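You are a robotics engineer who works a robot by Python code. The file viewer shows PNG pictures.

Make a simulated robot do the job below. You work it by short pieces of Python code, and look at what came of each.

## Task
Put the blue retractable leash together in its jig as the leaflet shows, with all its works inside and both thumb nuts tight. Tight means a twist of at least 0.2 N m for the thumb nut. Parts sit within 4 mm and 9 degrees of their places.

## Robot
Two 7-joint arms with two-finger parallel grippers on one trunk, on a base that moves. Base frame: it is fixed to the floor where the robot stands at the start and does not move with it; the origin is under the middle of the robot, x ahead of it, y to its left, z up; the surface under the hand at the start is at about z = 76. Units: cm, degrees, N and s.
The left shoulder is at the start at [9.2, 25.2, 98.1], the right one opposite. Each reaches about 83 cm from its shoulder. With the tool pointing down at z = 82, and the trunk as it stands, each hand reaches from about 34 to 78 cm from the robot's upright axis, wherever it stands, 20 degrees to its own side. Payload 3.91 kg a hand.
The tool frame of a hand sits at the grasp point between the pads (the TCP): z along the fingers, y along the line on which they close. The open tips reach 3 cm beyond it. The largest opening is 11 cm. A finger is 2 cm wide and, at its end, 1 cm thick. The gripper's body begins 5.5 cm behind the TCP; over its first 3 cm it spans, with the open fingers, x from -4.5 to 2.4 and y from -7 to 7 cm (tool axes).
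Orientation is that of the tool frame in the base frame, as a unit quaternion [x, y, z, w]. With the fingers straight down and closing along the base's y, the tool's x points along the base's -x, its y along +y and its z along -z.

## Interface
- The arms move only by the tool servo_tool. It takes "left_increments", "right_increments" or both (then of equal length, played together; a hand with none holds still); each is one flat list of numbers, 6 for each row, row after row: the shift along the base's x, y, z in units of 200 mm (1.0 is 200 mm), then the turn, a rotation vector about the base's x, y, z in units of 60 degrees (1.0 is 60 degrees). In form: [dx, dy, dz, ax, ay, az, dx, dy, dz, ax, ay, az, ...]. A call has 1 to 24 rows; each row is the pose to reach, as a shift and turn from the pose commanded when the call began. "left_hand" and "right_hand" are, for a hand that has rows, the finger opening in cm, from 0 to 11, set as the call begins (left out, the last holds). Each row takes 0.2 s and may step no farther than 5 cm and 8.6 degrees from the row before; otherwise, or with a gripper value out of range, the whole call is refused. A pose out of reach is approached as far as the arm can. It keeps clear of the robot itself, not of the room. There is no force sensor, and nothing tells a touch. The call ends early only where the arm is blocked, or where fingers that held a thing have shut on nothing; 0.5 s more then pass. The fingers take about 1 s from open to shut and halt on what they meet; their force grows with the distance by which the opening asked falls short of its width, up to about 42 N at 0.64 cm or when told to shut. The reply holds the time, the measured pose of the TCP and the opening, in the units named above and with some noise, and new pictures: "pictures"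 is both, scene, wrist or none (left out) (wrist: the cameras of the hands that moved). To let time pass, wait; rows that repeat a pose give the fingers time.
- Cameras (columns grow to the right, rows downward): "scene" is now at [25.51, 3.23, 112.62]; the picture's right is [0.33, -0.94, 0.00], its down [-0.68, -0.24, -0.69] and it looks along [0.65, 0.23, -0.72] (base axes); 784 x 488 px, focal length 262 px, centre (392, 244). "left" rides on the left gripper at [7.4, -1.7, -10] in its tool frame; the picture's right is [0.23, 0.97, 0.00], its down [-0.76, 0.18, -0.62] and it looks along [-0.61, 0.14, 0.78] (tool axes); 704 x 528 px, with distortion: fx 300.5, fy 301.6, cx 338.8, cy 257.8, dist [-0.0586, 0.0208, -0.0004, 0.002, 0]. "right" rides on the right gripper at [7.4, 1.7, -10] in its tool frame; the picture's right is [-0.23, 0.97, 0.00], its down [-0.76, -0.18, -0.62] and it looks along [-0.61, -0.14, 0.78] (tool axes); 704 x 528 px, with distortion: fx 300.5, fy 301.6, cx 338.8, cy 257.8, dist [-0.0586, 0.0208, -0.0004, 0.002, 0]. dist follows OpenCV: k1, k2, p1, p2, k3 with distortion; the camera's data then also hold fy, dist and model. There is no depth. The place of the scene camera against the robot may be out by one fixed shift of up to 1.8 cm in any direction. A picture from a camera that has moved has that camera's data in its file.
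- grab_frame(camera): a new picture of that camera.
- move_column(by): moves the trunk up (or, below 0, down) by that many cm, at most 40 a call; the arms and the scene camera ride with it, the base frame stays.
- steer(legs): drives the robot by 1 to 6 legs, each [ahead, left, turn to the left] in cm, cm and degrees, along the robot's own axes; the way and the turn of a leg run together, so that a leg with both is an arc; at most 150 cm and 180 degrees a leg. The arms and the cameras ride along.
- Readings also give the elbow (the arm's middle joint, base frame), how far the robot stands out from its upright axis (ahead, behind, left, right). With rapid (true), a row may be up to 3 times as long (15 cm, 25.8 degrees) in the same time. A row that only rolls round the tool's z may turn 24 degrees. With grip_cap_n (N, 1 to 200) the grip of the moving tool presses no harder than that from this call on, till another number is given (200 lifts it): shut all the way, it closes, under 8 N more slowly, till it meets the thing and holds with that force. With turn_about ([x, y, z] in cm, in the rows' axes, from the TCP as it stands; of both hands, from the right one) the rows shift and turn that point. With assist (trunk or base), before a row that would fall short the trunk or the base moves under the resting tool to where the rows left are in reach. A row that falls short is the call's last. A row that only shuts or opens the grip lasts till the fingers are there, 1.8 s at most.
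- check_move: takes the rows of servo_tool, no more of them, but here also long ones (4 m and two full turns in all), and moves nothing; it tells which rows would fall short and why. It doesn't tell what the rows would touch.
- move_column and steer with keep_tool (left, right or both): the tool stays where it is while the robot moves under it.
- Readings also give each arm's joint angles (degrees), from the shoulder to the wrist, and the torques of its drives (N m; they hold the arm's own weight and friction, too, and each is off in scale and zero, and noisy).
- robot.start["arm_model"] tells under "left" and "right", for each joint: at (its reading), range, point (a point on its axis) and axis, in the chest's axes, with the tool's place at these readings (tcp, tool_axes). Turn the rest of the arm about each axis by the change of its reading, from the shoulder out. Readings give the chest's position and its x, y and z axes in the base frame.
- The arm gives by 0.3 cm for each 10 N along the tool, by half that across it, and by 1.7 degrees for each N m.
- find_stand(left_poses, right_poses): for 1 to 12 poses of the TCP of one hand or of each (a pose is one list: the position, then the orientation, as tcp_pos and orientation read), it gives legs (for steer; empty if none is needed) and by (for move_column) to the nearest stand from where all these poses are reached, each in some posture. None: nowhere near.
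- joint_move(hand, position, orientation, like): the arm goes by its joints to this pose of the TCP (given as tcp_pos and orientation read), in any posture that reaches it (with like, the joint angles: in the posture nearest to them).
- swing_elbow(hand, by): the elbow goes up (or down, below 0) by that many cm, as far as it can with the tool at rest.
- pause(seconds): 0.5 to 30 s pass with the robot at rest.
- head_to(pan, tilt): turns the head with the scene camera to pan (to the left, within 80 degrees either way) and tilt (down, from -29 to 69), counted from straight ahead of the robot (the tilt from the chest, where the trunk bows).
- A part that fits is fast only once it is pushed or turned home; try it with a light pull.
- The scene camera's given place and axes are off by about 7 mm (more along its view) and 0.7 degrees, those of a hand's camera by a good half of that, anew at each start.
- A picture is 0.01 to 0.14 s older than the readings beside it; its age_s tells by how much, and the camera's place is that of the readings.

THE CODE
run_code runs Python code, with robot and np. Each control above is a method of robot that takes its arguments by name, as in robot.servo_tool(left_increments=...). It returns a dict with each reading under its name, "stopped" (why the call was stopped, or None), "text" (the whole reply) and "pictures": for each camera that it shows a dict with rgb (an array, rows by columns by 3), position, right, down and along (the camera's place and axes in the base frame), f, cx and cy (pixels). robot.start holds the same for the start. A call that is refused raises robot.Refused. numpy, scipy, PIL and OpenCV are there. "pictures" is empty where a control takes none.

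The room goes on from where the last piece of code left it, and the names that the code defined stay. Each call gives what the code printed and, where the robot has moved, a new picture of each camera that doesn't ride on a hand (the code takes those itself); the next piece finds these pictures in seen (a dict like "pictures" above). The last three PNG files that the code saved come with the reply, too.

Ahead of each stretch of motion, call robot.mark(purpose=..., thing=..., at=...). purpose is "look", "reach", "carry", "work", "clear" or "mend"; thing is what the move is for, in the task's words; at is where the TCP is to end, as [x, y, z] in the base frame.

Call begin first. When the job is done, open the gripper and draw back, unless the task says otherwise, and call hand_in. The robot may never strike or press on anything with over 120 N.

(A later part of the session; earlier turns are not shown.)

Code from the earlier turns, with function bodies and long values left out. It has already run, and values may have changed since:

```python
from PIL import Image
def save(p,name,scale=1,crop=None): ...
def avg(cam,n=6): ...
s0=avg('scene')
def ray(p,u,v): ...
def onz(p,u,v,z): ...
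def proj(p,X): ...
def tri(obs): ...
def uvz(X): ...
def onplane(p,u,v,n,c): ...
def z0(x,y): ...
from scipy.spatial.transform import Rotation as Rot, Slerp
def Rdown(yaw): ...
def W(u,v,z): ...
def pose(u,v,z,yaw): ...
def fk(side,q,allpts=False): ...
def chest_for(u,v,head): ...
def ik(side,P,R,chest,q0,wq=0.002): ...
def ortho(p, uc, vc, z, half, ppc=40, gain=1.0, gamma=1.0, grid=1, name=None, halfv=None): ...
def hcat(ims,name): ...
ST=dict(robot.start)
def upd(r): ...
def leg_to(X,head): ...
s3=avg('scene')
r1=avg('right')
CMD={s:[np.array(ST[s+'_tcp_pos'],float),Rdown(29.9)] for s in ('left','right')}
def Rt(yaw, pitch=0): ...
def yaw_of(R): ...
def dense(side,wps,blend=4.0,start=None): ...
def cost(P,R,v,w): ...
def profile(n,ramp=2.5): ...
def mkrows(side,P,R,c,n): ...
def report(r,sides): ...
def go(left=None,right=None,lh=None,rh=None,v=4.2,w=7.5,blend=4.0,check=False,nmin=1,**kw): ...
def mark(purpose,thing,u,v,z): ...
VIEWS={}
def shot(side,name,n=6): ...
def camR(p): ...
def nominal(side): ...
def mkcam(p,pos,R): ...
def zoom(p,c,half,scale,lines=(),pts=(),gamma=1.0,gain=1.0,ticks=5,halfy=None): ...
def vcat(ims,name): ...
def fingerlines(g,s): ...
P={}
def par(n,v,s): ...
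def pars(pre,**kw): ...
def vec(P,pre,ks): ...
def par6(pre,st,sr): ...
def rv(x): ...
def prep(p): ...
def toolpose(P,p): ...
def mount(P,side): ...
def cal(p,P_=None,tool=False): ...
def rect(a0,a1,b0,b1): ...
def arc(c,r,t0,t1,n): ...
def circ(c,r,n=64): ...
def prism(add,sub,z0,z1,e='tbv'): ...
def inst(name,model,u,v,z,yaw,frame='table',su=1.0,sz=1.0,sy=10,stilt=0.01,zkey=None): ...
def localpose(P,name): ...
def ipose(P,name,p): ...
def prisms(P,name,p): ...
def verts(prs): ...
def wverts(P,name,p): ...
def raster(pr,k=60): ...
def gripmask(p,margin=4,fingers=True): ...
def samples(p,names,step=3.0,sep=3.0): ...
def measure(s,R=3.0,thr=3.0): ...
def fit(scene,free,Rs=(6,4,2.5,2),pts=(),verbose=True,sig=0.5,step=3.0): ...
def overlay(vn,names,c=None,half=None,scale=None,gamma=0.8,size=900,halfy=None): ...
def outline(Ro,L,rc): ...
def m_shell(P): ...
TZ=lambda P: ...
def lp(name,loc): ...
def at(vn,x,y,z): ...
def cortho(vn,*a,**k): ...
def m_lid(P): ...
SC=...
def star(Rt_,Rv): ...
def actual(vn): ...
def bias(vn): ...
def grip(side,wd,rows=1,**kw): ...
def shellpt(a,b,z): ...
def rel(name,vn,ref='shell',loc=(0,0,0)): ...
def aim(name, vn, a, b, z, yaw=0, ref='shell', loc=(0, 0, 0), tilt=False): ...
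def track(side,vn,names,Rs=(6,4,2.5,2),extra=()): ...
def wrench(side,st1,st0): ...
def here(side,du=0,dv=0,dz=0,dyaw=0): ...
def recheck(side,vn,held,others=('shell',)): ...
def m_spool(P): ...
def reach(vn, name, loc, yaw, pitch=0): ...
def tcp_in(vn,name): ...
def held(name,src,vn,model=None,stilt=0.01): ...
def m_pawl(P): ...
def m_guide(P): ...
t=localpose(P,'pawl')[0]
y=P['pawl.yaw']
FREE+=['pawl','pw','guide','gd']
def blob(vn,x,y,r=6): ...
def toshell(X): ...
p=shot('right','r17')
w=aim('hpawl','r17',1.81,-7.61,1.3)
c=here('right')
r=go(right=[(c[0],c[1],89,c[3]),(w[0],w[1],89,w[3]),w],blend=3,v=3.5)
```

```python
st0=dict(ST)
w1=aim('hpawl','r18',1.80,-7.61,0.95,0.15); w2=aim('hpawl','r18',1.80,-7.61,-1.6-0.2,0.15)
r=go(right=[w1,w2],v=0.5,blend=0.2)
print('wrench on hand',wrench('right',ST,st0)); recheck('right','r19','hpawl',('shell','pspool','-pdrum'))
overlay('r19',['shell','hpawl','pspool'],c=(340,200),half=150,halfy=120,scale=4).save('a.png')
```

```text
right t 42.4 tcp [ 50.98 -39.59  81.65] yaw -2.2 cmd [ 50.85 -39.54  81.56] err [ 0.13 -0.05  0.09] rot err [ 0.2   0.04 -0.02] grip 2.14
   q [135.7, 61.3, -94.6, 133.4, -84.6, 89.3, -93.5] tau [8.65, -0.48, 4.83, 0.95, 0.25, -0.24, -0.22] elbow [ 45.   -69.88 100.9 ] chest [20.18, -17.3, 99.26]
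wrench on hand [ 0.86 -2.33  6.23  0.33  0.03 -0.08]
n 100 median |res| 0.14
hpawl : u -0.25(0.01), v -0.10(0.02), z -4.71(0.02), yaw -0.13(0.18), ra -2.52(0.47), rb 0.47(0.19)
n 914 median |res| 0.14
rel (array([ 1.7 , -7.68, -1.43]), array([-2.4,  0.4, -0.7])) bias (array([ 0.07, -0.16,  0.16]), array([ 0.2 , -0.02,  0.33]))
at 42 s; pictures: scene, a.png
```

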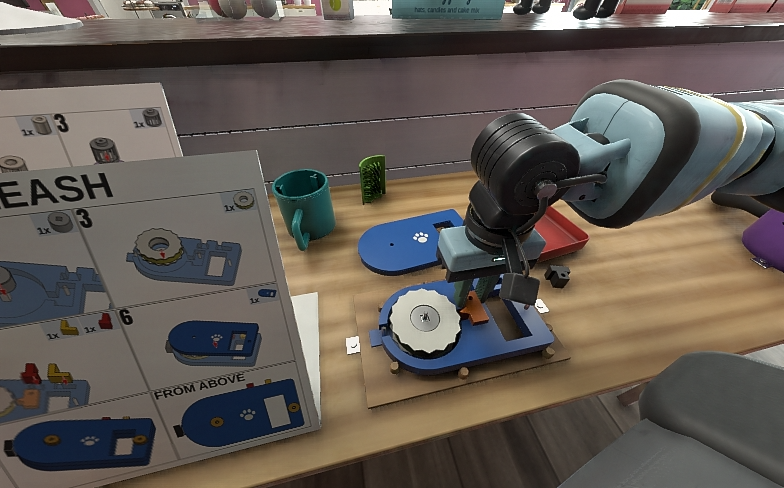

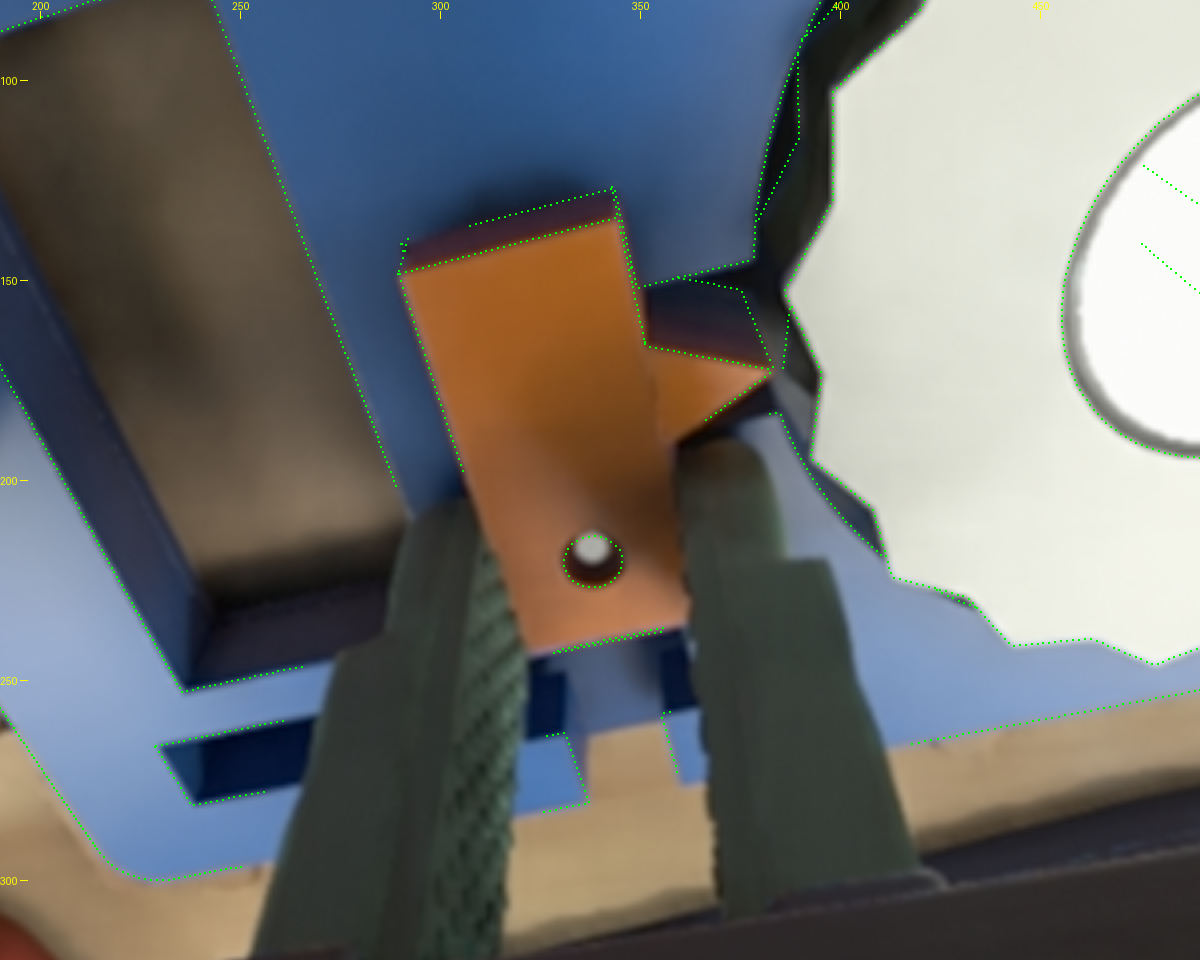

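```python
print('leaflet top right',uvz(tri([(cal(r1),862/1.5,251/1.5),(cal(s3),257.5,151.5),(cal(s0),510,105)])[0]),'bottom right',at('s3',320.5,430,75.8),at('r0',657/1.5,52/1.5,75.8))
mark('clear','orange pawl',*here('right',dz=5)[:3])
r=grip('right',2.85)
w=reach('r16','guide',(0,1.3,P['gd.h']-0.75+3),90); print(w[:3],yaw_of(w[3]))
c=here('right')
mark('reach','black guide',*w[:3])
r=go(right=[(c[0],c[1],87.5,c[3]),(w[0],w[1]+1.5,87.5,w[3]),(w[0],w[1],84.5,w[3])],blend=3,v=3.5)
p=track('right','r20',['guide','fing','shell'],Rs=(7,5,3,2))
print(bias('r20'))
inst('ppawl','pawl',1.8,-7.61,-1.6,0,frame='shell',su=0.3,sz=0.3)
fit({'r20':['-shell','ppawl']},['ppawl'],Rs=(4,3,2))
overlay('r20',['ppawl','guide','shell','fing'],c=(352,264),half=352,halfy=264,scale=1.6).save('a.png')
```

```text
leaflet top right [ 55.48 -17.13 102.26] bottom right [ 40.39 -16.76  75.8 ] [ 40.54 -16.71  75.8 ]
right t 43.0 tcp [ 51.04 -39.54  81.58] yaw -2.2 cmd [ 50.85 -39.54  81.56] err [ 0.19 -0.    0.02] rot err [ 0.08  0.06 -0.02] grip 2.84
   q [135.6, 61.2, -94.7, 133.4, -84.8, 89.3, -93.5] tau [10.6, 0.21, 5.74, 0.83, 0.1, -0.23, -0.14] elbow [ 45.3  -70.08 100.6 ] chest [20.19, -17.3, 99.25]
(np.float64(53.04234059116562), np.float64(-57.25508928838813), np.float64(80.77498938261206)) -19.936312052175396
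right t 45.4 tcp [ 53.17 -57.31  84.43] yaw -19.9 cmd [ 53.04 -57.26  84.5 ] err [ 0.13 -0.06 -0.07] rot err [0.24 0.27 0.01] grip 2.84
   q [137.4, 89.5, -90.4, 126.4, -83.6, 98.3, -110.4] tau [6.27, -0.84, 6.83, 0.81, 0.1, -0.07, -0.14] elbow [ 31.36 -78.68  98.5 ] chest [20.15, -17.3, 99.36]
n 436 median |res| 0.24
(array([ 0.1 , -0.12, -0.12]), array([0.27, 0.12, 0.14]))
Traceback (most recent call last):
  File "code31", line 12, in <module>
    fit({'r20':['-shell','ppawl']},['ppawl'],Rs=(4,3,2))
    ~~~^^^^^^^^^^^^^^^^^^^^^^^^^^^^^^^^^^^^^^^^^^^^^^^^^
ValueError: need at least one array to concatenate
at 45 s; pictures: scene
```

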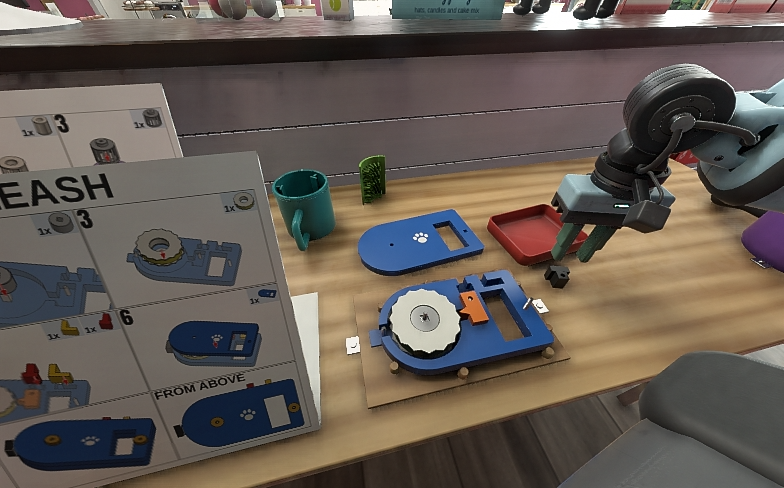

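```python
fit({'r20':['guide']},['r20'],Rs=(3,2))
w=reach('r20','guide',(0,1.3,P['gd.h']-0.75+3),90); print(w[:3],yaw_of(w[3]))
r=go(right=[w],rh=4.2,v=0.75)
p=track('right','r21',['guide','fing'],Rs=(6,4,3,2))
print(tcp_in('r21','guide'))
hcat([overlay(n,['guide','fing'],c=(340,210),half=100,size=750,gamma=0.6) for n in ('r20','r21')],'a.png')
```

```text
n 76 median |res| 0.18
(np.float64(53.04788155093908), np.float64(-57.23835318863869), np.float64(80.71894695287364)) -20.09571873045178
right t 47.5 tcp [ 53.17 -57.36  80.61] yaw -20.3 cmd [ 53.05 -57.24  80.72] err [ 0.12 -0.13 -0.11] rot err [-0.02 -0.09 -0.17] grip 4.13
   q [132.6, 90.2, -93.0, 127.5, -88.5, 92.4, -110.0] tau [6.78, 0.6, 7.17, 0.9, 0.24, 0.01, -0.21] elbow [ 31.09 -78.81  98.32] chest [20.15, -17.29, 99.36]
n 180 median |res| 0.42
(array([-0.01,  1.29,  4.65]), array([ 0.12, -0.35, 89.78]))
at 47 s; pictures: scene, a.png
```

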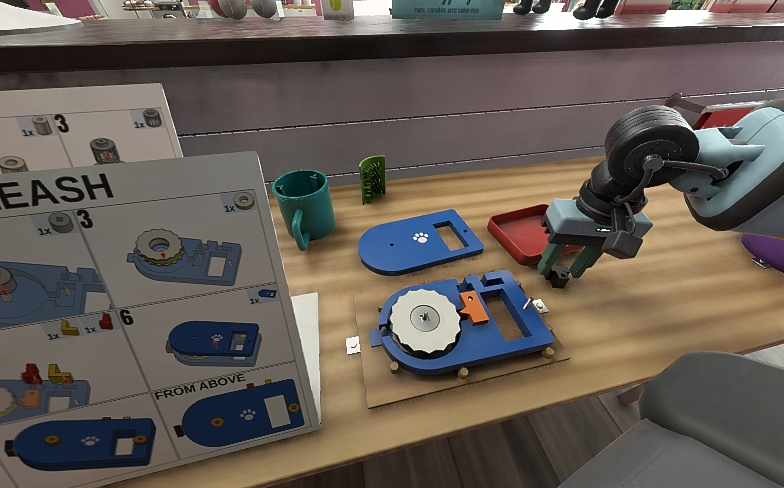

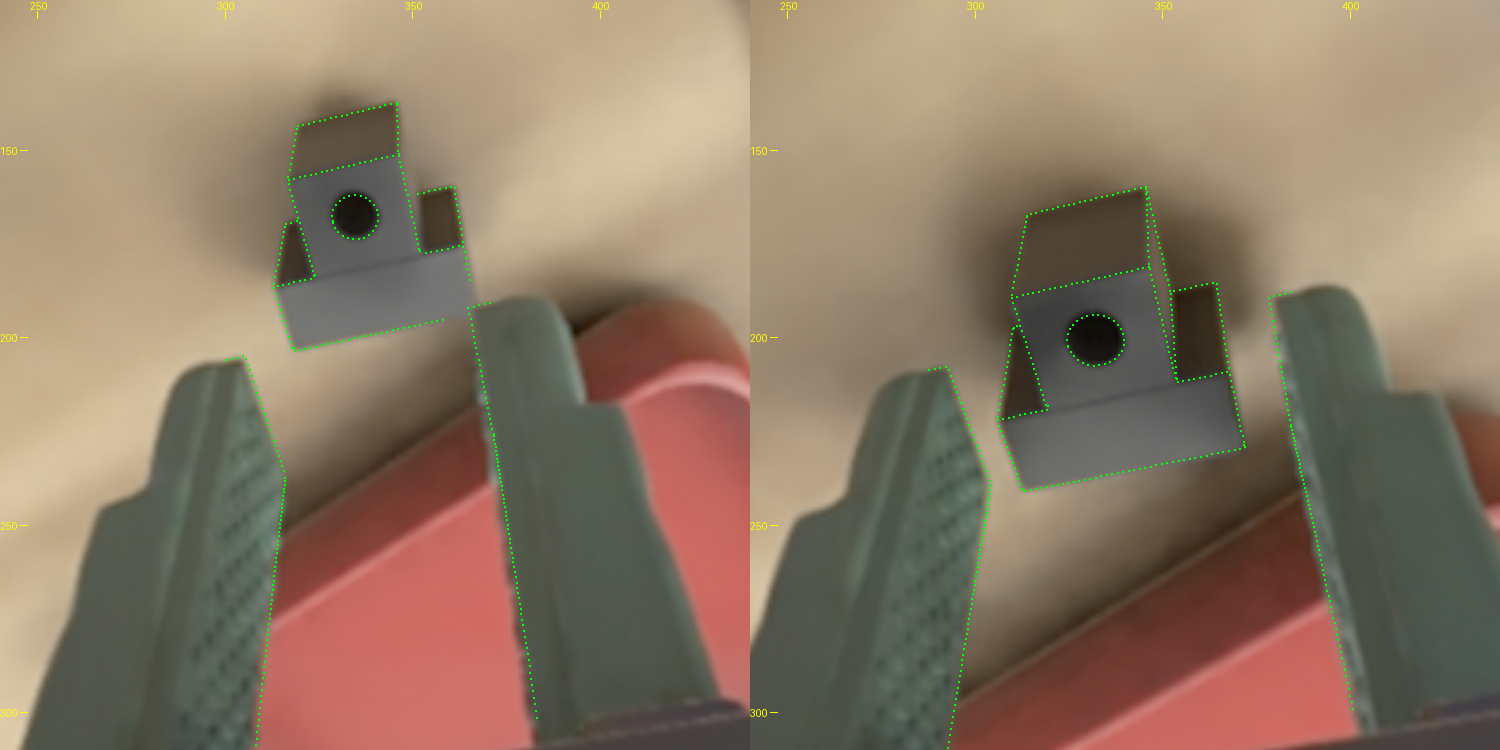

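```python
SC['r18']=['shell','-hpawl','pspool','-pdrum','guide']; FREE+=['pspool']
inst('hpawl','pawl',-0.2,0,-4.83,0.4,frame='tool',su=0.3,sz=0.1)
fit(SC,FREE+list(SC),Rs=(3,2.5,2),verbose=1)
print(tcp_in('r21','guide'),bias('r21'))
r=grip('right',0)
assert 2.4<r['right_grip_width']<3.2
p=shot('right','r22'); prep(p); held('hguide','guide','r21',stilt=0.5)
fit({'r22':['hguide']},['hguide'],Rs=(5,4,3,2))
w=aim('hguide','r22',0,5.81,1.5)
print(w[:3],yaw_of(w[3]))
mark('carry','black guide onto its pin at the nose',w[0],w[1],w[2]-3.1)
c=here('right')
path=[(c[0],c[1],89,Rt(-15)),(w[0],w[1],89,Rt(yaw_of(w[3])-8)),w]
go(right=path,blend=3,v=3.5,w=8,check=True)
```

```text
n 10007 median |res| 0.14
right : tx -0.12(0.01), ty 0.04(0.01), tz -0.01(0.04), rx 0.56(0.03), ry -0.30(0.03), rz 0.12(0.02)
scene : tx 0.29(0.06), ty 0.27(0.06), tz 0.62(0.06), rx 0.20(0.07), ry 0.95(0.07), rz 0.84(0.06)
fg : dg 0.04(0.00), w 0.95(0.00), z 3.01(0.03)
sh : Ro 6.37(0.00), Rc 5.19(0.00), L 16.47(0.01), rc 0.81(0.01), hd 1.62(0.01), hb 1.90(0.40), wa0 -4.98(0.00), wa1 3.01(0.00), wb0 -13.79(0.01), wb1 -9.81(0.01), pa0 -1.99(0.00), pa1 3.00(0.01), pb0 -8.79(0.01), pb1 -6.42(0.01), ch 0.91(0.00), gg 0.91(0.00), ra0 3.62(0.01), ra1 5.03(0.01), rb -8.10(0.01), rw 1.29(0.01), rn 0.71(0.01), ya0 3.81(0.00), ya1 5.01(0.01), yb0 -14.60(0.01), yb1 -11.00(0.01), yn 1.21(0.01), hp 0.46(0.01), zp 1.20(0.40), tw 1.17(0.00), tb 7.78(0.01)
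shell : u 49.18(0.02), v -32.05(0.02), z 78.46(0.04), yaw -1.43(0.03)
T : z 75.83(0.04)
dr : r 1.91(0.00), h 2.72(0.01), s 0.54(0.00)
ld : h 1.41(0.01), hr 0.33(0.10), ha -1.00(0.30), hb -15.23(0.12), hs 0.35(0.10)
lid : u 66.51(0.02), v -31.47(0.02), yaw 4.80(0.05)
drum : u 81.46(0.03), v -44.07(0.02), yaw 1.82(0.90)
sp : Rt 4.93(0.01), Rv 4.57(0.01), rh 2.06(0.00), h 2.60(0.01), fl 0.25(0.10), Rm 4.40(0.30)
spool : u 78.87(0.03), v -60.56(0.03), yaw 0.89(0.06)
hdrum : u -0.10(0.02), v 0.01(0.00), z -3.81(0.04), yaw -1.40(0.72)
hspool : u 0.09(0.01), v 0.01(0.00), z -4.85(0.04), yaw 22.39(0.06), ra 0.21(0.08), rb -0.45(0.07)
pw : a0 -3.74(0.01), a1 1.06(0.01), w 1.13(0.00), h 2.56(0.01), t0 -2.40(0.02), t1 -1.20(0.02), ta -1.81(0.02), tb 2.40(0.01), hr 0.35(0.01), th 2.60(0.40)
gd : b0 -0.73(0.01), b1 0.82(0.01), b2 1.95(0.01), w0 0.82(0.00), w1 1.47(0.00), h 2.56(0.01), hr 0.35(0.01)
pawl : u 45.40(0.02), v -59.03(0.03), yaw -48.90(0.11)
guide : u 51.89(0.02), v -56.86(0.02), yaw -110.18(0.15)
pspool : u 0.12(0.01), v -0.06(0.01), z -1.62(0.03), yaw 0.17(0.07), ra 0.33(0.10), rb -0.06(0.11)
(array([-0.01,  1.32,  4.7 ]), array([ 0.12, -0.35, 89.93])) (array([ 0.08, -0.07, -0.19]), array([-0.05, -0.03, -0.16]))
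right t 48.0 tcp [ 53.18 -57.38  80.63] yaw -20.3 cmd [ 53.05 -57.24  80.72] err [ 0.13 -0.14 -0.09] rot err [-0.02 -0.09 -0.17] grip 2.86
   q [132.6, 90.3, -92.9, 127.5, -88.5, 92.4, -110.0] tau [6.29, 0.44, 6.9, 0.96, 0.16, -0.08, -0.17] elbow [ 31.09 -78.81  98.32] chest [20.15, -17.3, 99.36]
n 73 median |res| 0.14
hguide : u -1.35(0.02), v 0.03(0.01), z -4.72(0.03), yaw -90.53(0.37), ra 0.55(0.26), rb 0.26(0.21)
(np.float64(49.25416575407449), np.float64(-24.80565815816163), np.float64(84.77438230451888)) 89.27763398583215
18 rows: every row is in reach
at 48 s; pictures: scene
```

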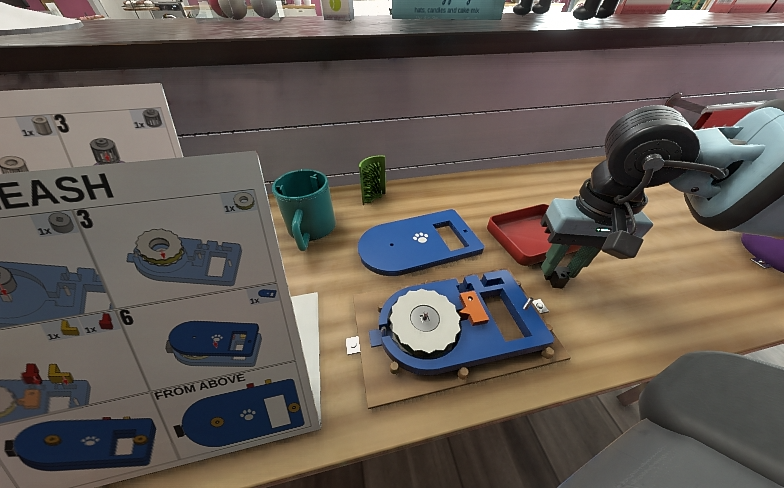

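```python
path=[(c[0],c[1],89,Rt(-14)),(w[0],w[1],89,w[3]),w]
r=go(right=path,blend=3,v=3.5,w=8)
p=shot('right','r23'); prep(p)
fit({'r23':['hguide']},['hguide'],Rs=(4,3,2))
SC['r23']=['shell','pspool','-pdrum','hguide']
fit({'r23':SC['r23']},['r23'],Rs=(8,6,4,3,2)); print(rel('hguide','r23'),bias('r23'))
FREE+=['hguide']
fit(SC,FREE+list(SC),Rs=(3,2),verbose=1); print(rel('hguide','r23'),bias('r23'))
overlay('r23',SC['r23'],c=(352,264),half=352,halfy=264,scale=2).save('a.png')
```

```text
right t 52.2 tcp [ 49.4  -24.85  84.74] yaw 89.3 cmd [ 49.25 -24.81  84.77] err [ 0.15 -0.04 -0.03] rot err [ 0.23  0.04 -0.  ] grip 2.86
   q [134.6, 32.8, -87.9, 122.4, -81.2, 91.4, -167.0] tau [14.2, 1.29, 7.0, -0.21, 0.1, -0.09, -0.23] elbow [ 53.02 -55.87 102.2 ] chest [20.14, -17.29, 99.37]
n 66 median |res| 0.17
hguide : u -1.36(0.02), v 0.02(0.01), z -4.74(0.03), yaw -90.73(0.42), ra 0.32(0.28), rb 0.39(0.21)
n 443 median |res| 0.18
(array([0.09, 5.73, 1.58]), array([0.2 , 0.2 , 0.03])) (array([ 0.18, -0.21,  0.01]), array([ 0.34, -0.01,  0.05]))
n 10457 median |res| 0.14
right : tx -0.11(0.01), ty 0.04(0.01), tz -0.02(0.03), rx 0.55(0.03), ry -0.29(0.03), rz 0.12(0.02)
scene : tx 0.28(0.06), ty 0.27(0.06), tz 0.60(0.06), rx 0.20(0.07), ry 0.95(0.07), rz 0.85(0.06)
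fg : dg 0.04(0.00), w 0.95(0.00), z 3.00(0.03)
sh : Ro 6.38(0.00), Rc 5.20(0.00), L 16.48(0.01), rc 0.81(0.01), hd 1.62(0.01), hb 1.90(0.40), wa0 -4.98(0.00), wa1 3.01(0.01), wb0 -13.79(0.01), wb1 -9.81(0.01), pa0 -2.00(0.00), pa1 3.00(0.01), pb0 -8.80(0.01), pb1 -6.42(0.01), ch 0.91(0.00), gg 0.91(0.00), ra0 3.62(0.01), ra1 5.03(0.01), rb -8.10(0.01), rw 1.29(0.01), rn 0.71(0.01), ya0 3.81(0.00), ya1 5.01(0.01), yb0 -14.60(0.01), yb1 -11.00(0.01), yn 1.20(0.01), hp 0.46(0.01), zp 1.20(0.40), tw 1.17(0.00), tb 7.78(0.01)
shell : u 49.17(0.02), v -32.03(0.02), z 78.47(0.04), yaw -1.43(0.03)
T : z 75.83(0.04)
dr : r 1.91(0.00), h 2.72(0.01), s 0.54(0.00)
ld : h 1.41(0.01), hr 0.33(0.10), ha -1.00(0.30), hb -15.23(0.12), hs 0.35(0.10)
lid : u 66.51(0.02), v -31.45(0.02), yaw 4.79(0.05)
drum : u 81.46(0.03), v -44.06(0.02), yaw 1.77(0.91)
sp : Rt 4.93(0.01), Rv 4.58(0.01), rh 2.06(0.00), h 2.60(0.01), fl 0.25(0.10), Rm 4.40(0.30)
spool : u 78.87(0.03), v -60.55(0.03), yaw 0.88(0.06)
hdrum : u -0.10(0.02), v 0.01(0.00), z -3.80(0.04), yaw -1.40(0.72)
hspool : u 0.08(0.01), v 0.01(0.00), z -4.84(0.04), yaw 22.39(0.06), ra 0.21(0.08), rb -0.48(0.07)
pw : a0 -3.73(0.01), a1 1.06(0.01), w 1.13(0.00), h 2.56(0.01), t0 -2.40(0.02), t1 -1.20(0.02), ta -1.80(0.02), tb 2.40(0.01), hr 0.36(0.01), th 2.60(0.40)
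gd : b0 -0.73(0.01), b1 0.83(0.01), b2 1.95(0.01), w0 0.82(0.00), w1 1.47(0.00), h 2.57(0.01), hr 0.35(0.00)
pawl : u 45.39(0.02), v -59.02(0.03), yaw -48.93(0.11)
guide : u 51.88(0.02), v -56.85(0.02), yaw -110.17(0.15)
pspool : u 0.12(0.01), v -0.05(0.01), z -1.64(0.02), yaw 0.11(0.06), ra 0.37(0.10), rb -0.10(0.10)
hguide : u -1.37(0.03), v 0.02(0.01), z -4.72(0.05), yaw -90.75(0.46), ra 0.23(0.31), rb 0.37(0.24)
(array([0.09, 5.73, 1.57]), array([ 0.2 ,  0.07, -0.  ])) (array([ 0.17, -0.18,  0.01]), array([ 0.31, -0.05,  0.04]))
at 52 s; pictures: scene, a.png
```

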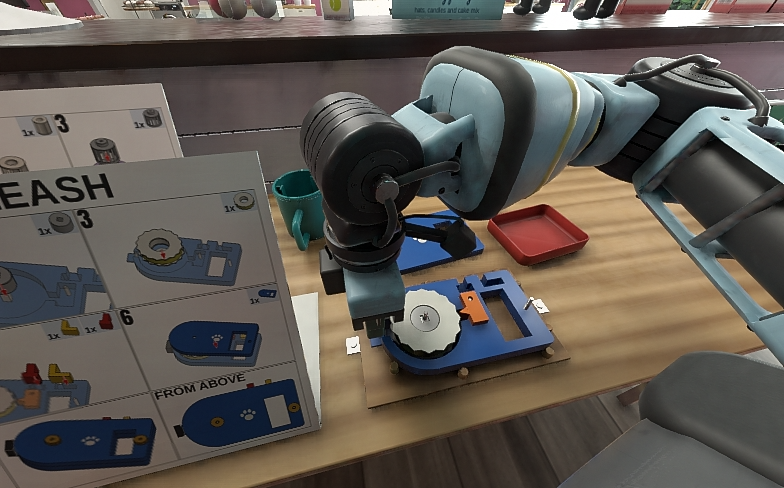

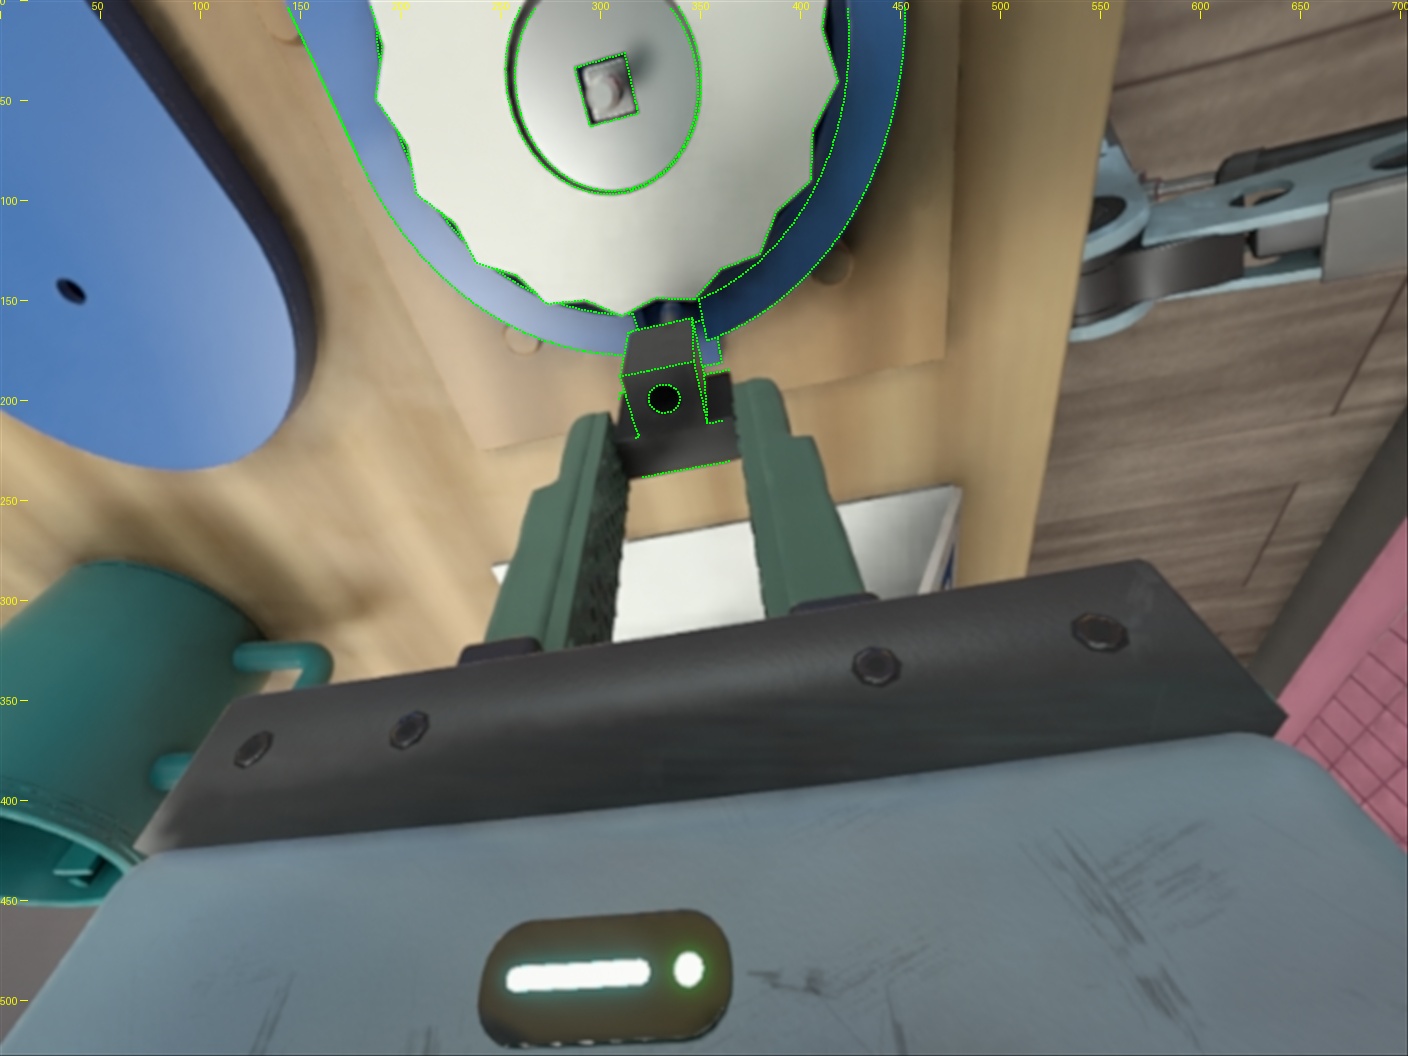

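```python
st0=dict(ST)
w1=aim('hguide','r23',0,5.81,1.1,0); w2=aim('hguide','r23',0,5.81,-1.6-0.2,0)
r=go(right=[w1,w2],v=0.5,blend=0.2)
print('wrench on hand',wrench('right',ST,st0))
p=track('right','r24',['shell','pspool','-pdrum','hguide']); print(rel('hguide','r24'),bias('r24'))
overlay('r24',SC['r24'],c=(340,200),half=120,halfy=100,scale=5,gamma=0.6).save('a.png')
```

```text
right t 54.3 tcp [ 49.3  -24.73  81.61] yaw 89.1 cmd [ 49.16 -24.73  81.4 ] err [ 0.13 -0.01  0.21] rot err [ 0.2  -0.12 -0.17] grip 2.86
   q [132.2, 32.7, -91.1, 123.2, -85.5, 88.7, -166.4] tau [11.34, 0.62, 4.53, 0.57, 0.1, -0.11, -0.15] elbow [ 52.92 -55.53 100.89] chest [20.12, -17.3, 99.34]
wrench on hand [ 1.92 -0.5   8.56  0.06  0.36  0.08]
n 479 median |res| 0.16
(array([-0.01,  5.79, -1.55]), array([ 0.1 , -0.13, -0.03])) (array([ 0.14, -0.19,  0.26]), array([ 0.21, -0.24,  0.01]))
at 54 s; pictures: scene, a.png
```

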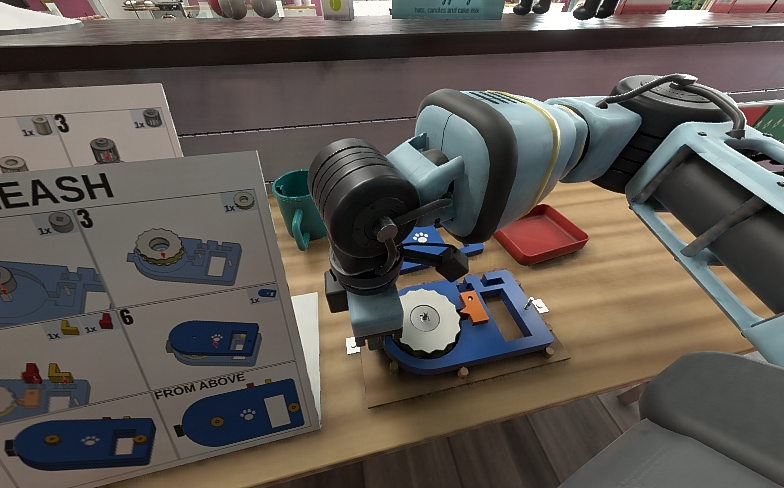

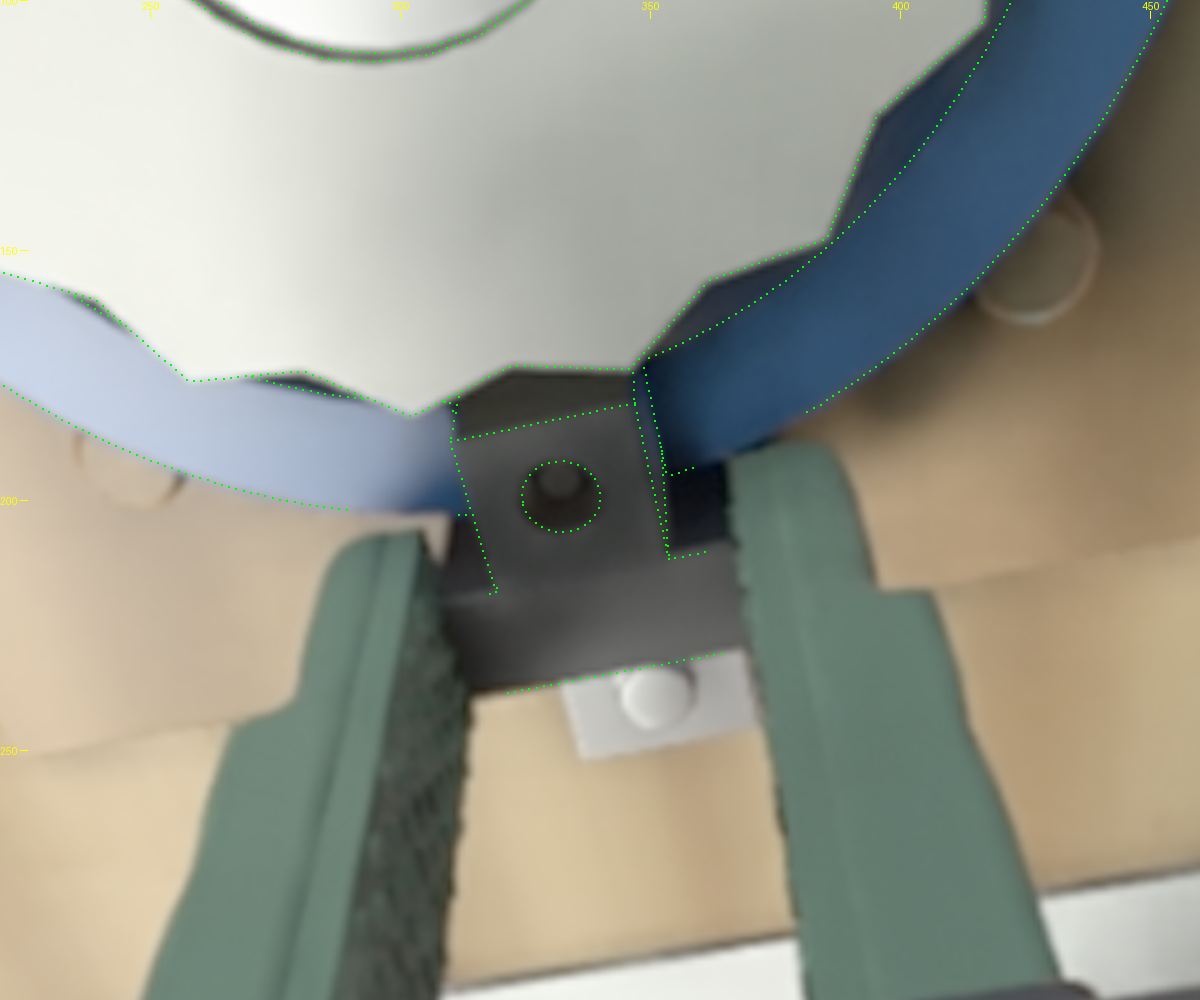

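```python
mark('clear','black guide',50.7,-38.7,100)
r=grip('right',4.0)
c=here('right')
r=go(right=[(c[0],c[1],87,c[3]),(50,-31,94,65),(50.7,-38.7,100,12.5)],blend=2.5,w=8)
inst('pguide','guide',0,5.8,-1.6,0,frame='shell',su=0.3,sz=0.3)
p=track('right','r25',['shell','pspool','-pdrum','-pguide','-ppawl','lid'])
fit({'r25':['-shell','-pspool','pdrum','pguide','ppawl']},['pguide','ppawl','pdrum'],Rs=(3,2))
overlay('r25',['shell','pspool','pdrum','pguide','ppawl'],c=(330,130),half=140,halfy=100,scale=5).save('a.png')
for x,y in [(540,200),(700,170),(700,240),(630,330),(520,290),(704,260),(650,340)]: print('floor r23',at('r23',x,y,0))
for x,y in [(45,192),(98,180),(5,198),(130,168),(5,230),(215,290),(260,300),(222,255)]: print('floor s1',at('s1',x,y,0))
for n,(u,v) in dict(yel=(269,179),red=(285,184),nut1=(319,174),nut2=(365,191),end1=(275,164.5),end2=(298,157),card1=(320,166),card2=(385,191),filt=(352,213)).items(): print(n,at('s1',u,v,75.83))
```

```text
right t 54.9 tcp [ 49.37 -24.9   81.26] yaw 89.3 cmd [ 49.16 -24.73  81.4 ] err [ 0.21 -0.18 -0.14] rot err [-0.12 -0.07 -0.01] grip 3.95
   q [132.0, 32.6, -91.4, 123.3, -85.8, 88.6, -166.3] tau [14.2, 1.74, 7.29, 0.82, 0.06, -0.16, -0.16] elbow [ 53.36 -55.36 100.71] chest [20.17, -17.29, 99.32]
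right t 58.1 tcp [ 50.86 -38.67 100.04] yaw 12.4 cmd [ 50.7 -38.7 100. ] err [0.16 0.03 0.04] rot err [ 0.11 -0.12 -0.1 ] grip 3.95
   q [157.0, 54.4, -85.4, 120.2, -59.3, 105.3, -109.2] tau [10.84, -1.26, 5.64, -1.91, 0.09, -0.13, -0.18] elbow [ 45.   -67.45 109.05] chest [20.15, -17.29, 99.36]
n 601 median |res| 0.20
n 89 median |res| 0.15
pdrum : u 0.00(0.03), v -0.09(0.03), z -1.58(0.10), yaw 0.29(4.39)
ppawl : u 1.70(0.02), v -7.54(0.01), z -1.09(0.12), yaw -0.14(0.34)
pguide : u -0.11(0.04), v 5.78(0.09), z -1.35(0.19), yaw 1.01(0.80)
floor r23 [-9.49 32.68 -0.  ]
floor r23 [-60.24  33.61   0.  ]
floor r23 [-74.82  66.64   0.  ]
floor r23 [-68.47 123.53   0.  ]
floor r23 [-8.04 78.26  0.  ]
floor r23 [-81.56  78.81   0.  ]
floor r23 [-82.18 135.83   0.  ]
floor s1 [-10.6  372.69   0.  ]
floor s1 [ 24.61 366.89   0.  ]
floor s1 [-33.71 384.28   0.  ]
floor s1 [ 51.93 377.04   0.  ]
floor s1 [-36.13 314.81  -0.  ]
floor s1 [ 35.28 139.17   0.  ]
floor s1 [ 47.53 113.24   0.  ]
floor s1 [ 51.04 165.8    0.  ]
yel [58.71 81.08 75.83]
red [59.96 74.13 75.83]
nut1 [71.09 71.69 75.83]
nut2 [72.32 51.98 75.83]
end1 [66.21 89.8  75.83]
end2 [75.42 89.34 75.83]
card1 [75.39 76.54 75.83]
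card2 [76.04 47.42 75.83]
filt [61.65 46.4  75.83]
at 58 s; pictures: scene, a.png
```

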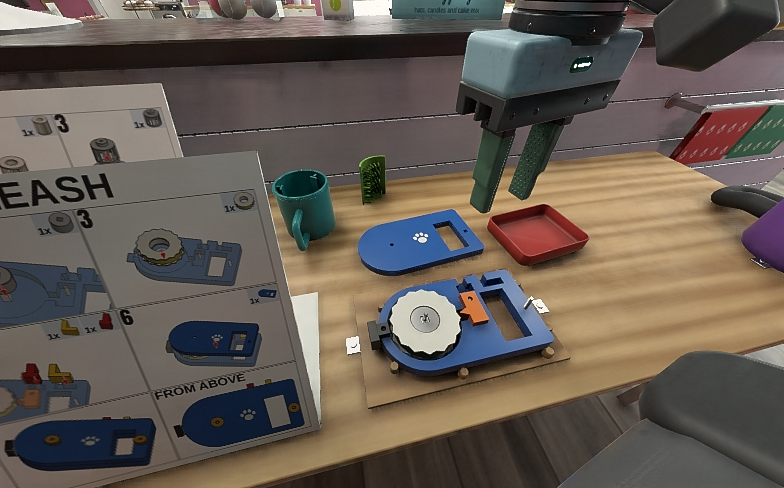

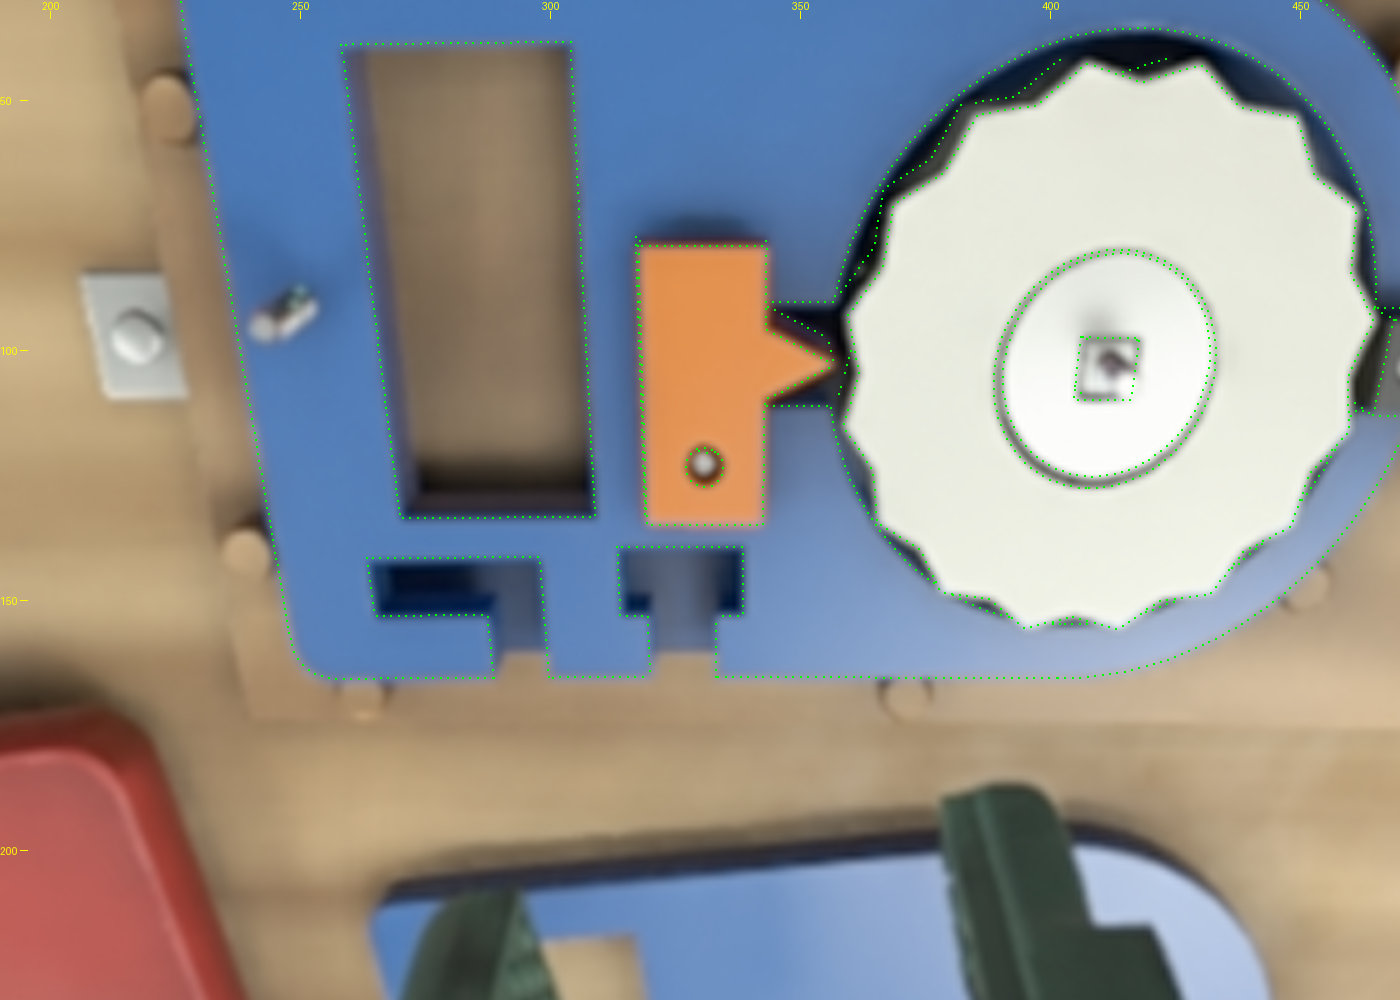

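```python
s5=shot('scene','s5'); prep(s5)
N=['shell','pspool','pdrum','pguide','ppawl']
for n in ('ppawl','pguide'): P[n+'.z']=-1.5
fit({'s5':['shell','lid','-pspool','-pguide','-ppawl']},['s5'],Rs=(3,2))
fit({'r25':N,'s5':N},['pguide','ppawl','pdrum','pspool'],Rs=(3,2,2))
overlay('s5',N,c=(460,320),half=110,halfy=65,scale=6.5).save('a.png')
```

```text
n 390 median |res| 0.22
n 874 median |res| 0.20
pspool : u 0.08(0.02), v -0.05(0.02), z -1.63(0.02), yaw 0.33(0.19), ra 0.36(0.37), rb -0.14(0.31)
pdrum : u 0.01(0.02), v -0.11(0.02), z -1.49(0.04), yaw -0.43(3.28)
ppawl : u 1.82(0.02), v -7.55(0.01), z -1.56(0.06), yaw 0.20(0.38)
pguide : u -0.05(0.03), v 5.96(0.03), z -1.70(0.06), yaw 0.91(0.86)
at 58 s; pictures: a.png
```

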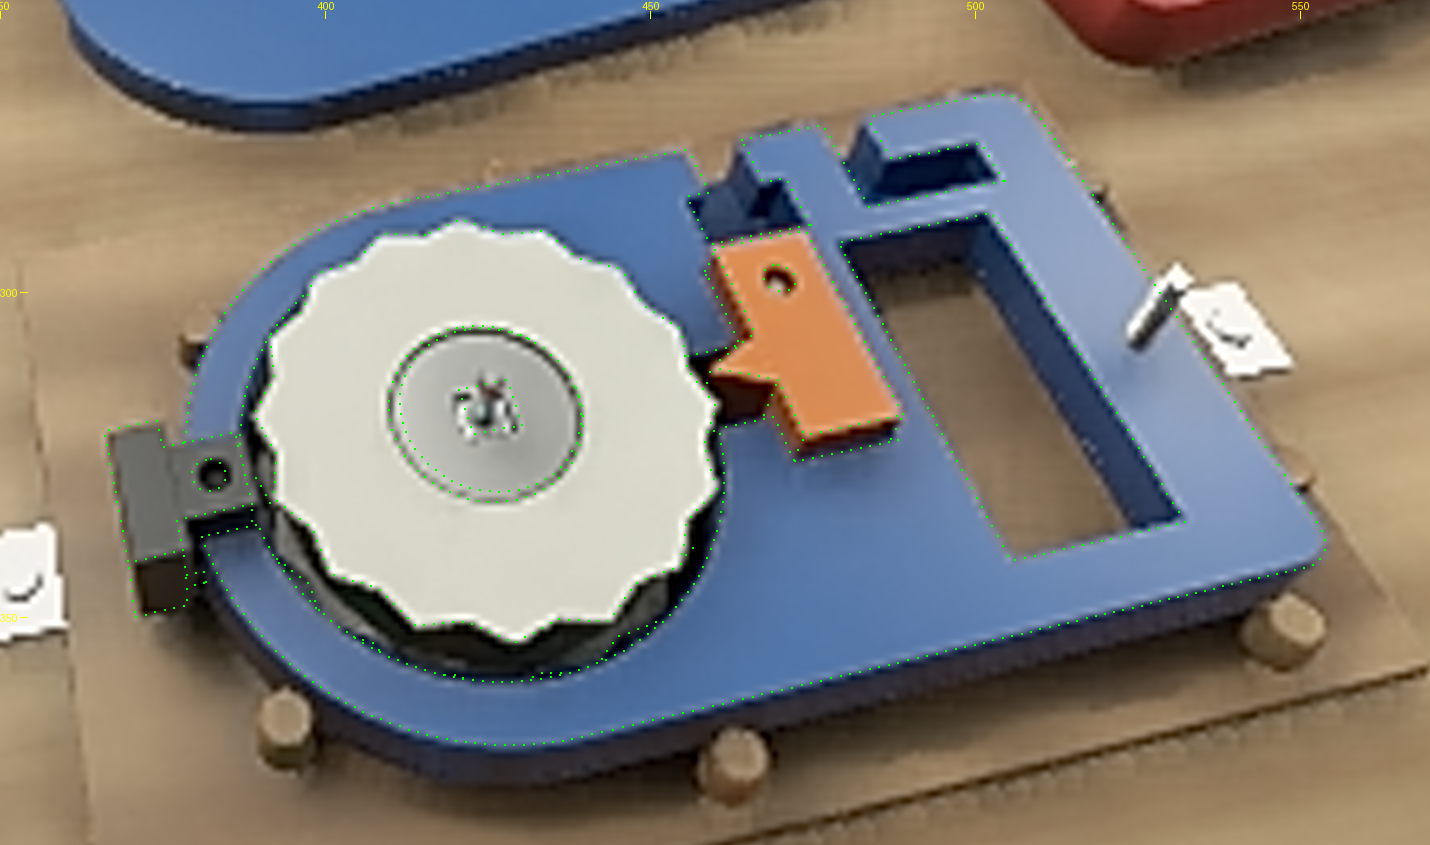

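```python
def legs_to(stands):
    keep=ST['robot x, y, heading']; out=[]
    ax=np.array(ST['chest axes'][1]); ST['robot x, y, heading']=[keep[0],keep[1],float(np.degrees(np.arctan2(-ax[0],ax[1])))]
    for u,v,h in stands:
        out.append(leg_to(W(u,v,0),h)); ST['robot x, y, heading']=[*W(u,v,0)[:2],h]
    ST['robot x, y, heading']=keep; return out
def chest(st=None):
    st=st or ST; return np.array(st['chest position'],float),Rot.from_matrix(np.array(st['chest axes']).T)
def drive(stands):
    c0,A0=chest(); legs=legs_to(stands); print(np.round(legs,1)); r=upd(robot.steer(legs=legs)); c1,A1=chest(); D=A1*A0.inv()
    for s in CMD: CMD[s]=[c1+D.apply(CMD[s][0]-c0),D*CMD[s][1]]
    report(r,['left','right']); print('stand',uvz([*r['robot x, y, heading'][:2],0]),r['robot x, y, heading'][2]); return r
mark('reach','red and yellow buttons',59.5,77.5,80.6)
r=drive([(-1,-3,16),(7,78,16)])
r=upd(robot.head_to(pan=0,tilt=50))
s6=shot('scene','s6'); prep(s6)
save(s6,'a.png',5,(270,130,580,330))
l1=shot('left','l1'); r26=shot('right','r26'); prep(l1); prep(r26)
hcat([Image.fromarray(p['rgb'].astype(np.uint8)) for p in (l1,r26)],'b.png')
cortho('s6',62,72,77.5,13,42,halfv=17,name='c.png',grid=2)
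```

```text
[[ -5.4  21.7 -13.8]
 [  6.   81.2   0. ]]
left t 67.8 tcp [ 50.98 103.25 100.55] yaw -1.9 cmd [ 50.9  103.31 100.6 ] err [ 0.08 -0.06 -0.05] rot err [ 0.   -0.02  0.12] grip 11.01
   q [143.8, 54.8, -70.4, 115.1, -64.8, 115.0, -112.1] tau [15.57, -2.5, 4.94, -2.14, 0.04, 0.02, -0.18] elbow [ 38.8  127.78 105.34] chest [-8.82, 78.97, 99.44]
right t 67.8 tcp [46.8  53.16 99.97] yaw -2.1 cmd [ 46.62  53.16 100.07] err [ 0.18  0.   -0.1 ] rot err [ 0.08 -0.26 -0.11] grip 3.95
   q [156.9, 54.4, -85.4, 120.2, -59.4, 105.3, -109.2] tau [11.24, -1.61, 5.8, -2.17, 0.18, -0.06, -0.18] elbow [ 33.49  26.85 109.6 ] chest [-8.82, 78.97, 99.44]
stand [ 7.3  78.36  0.  ] 15.1
at 69 s; pictures: scene, a.png, b.png, c.png
```

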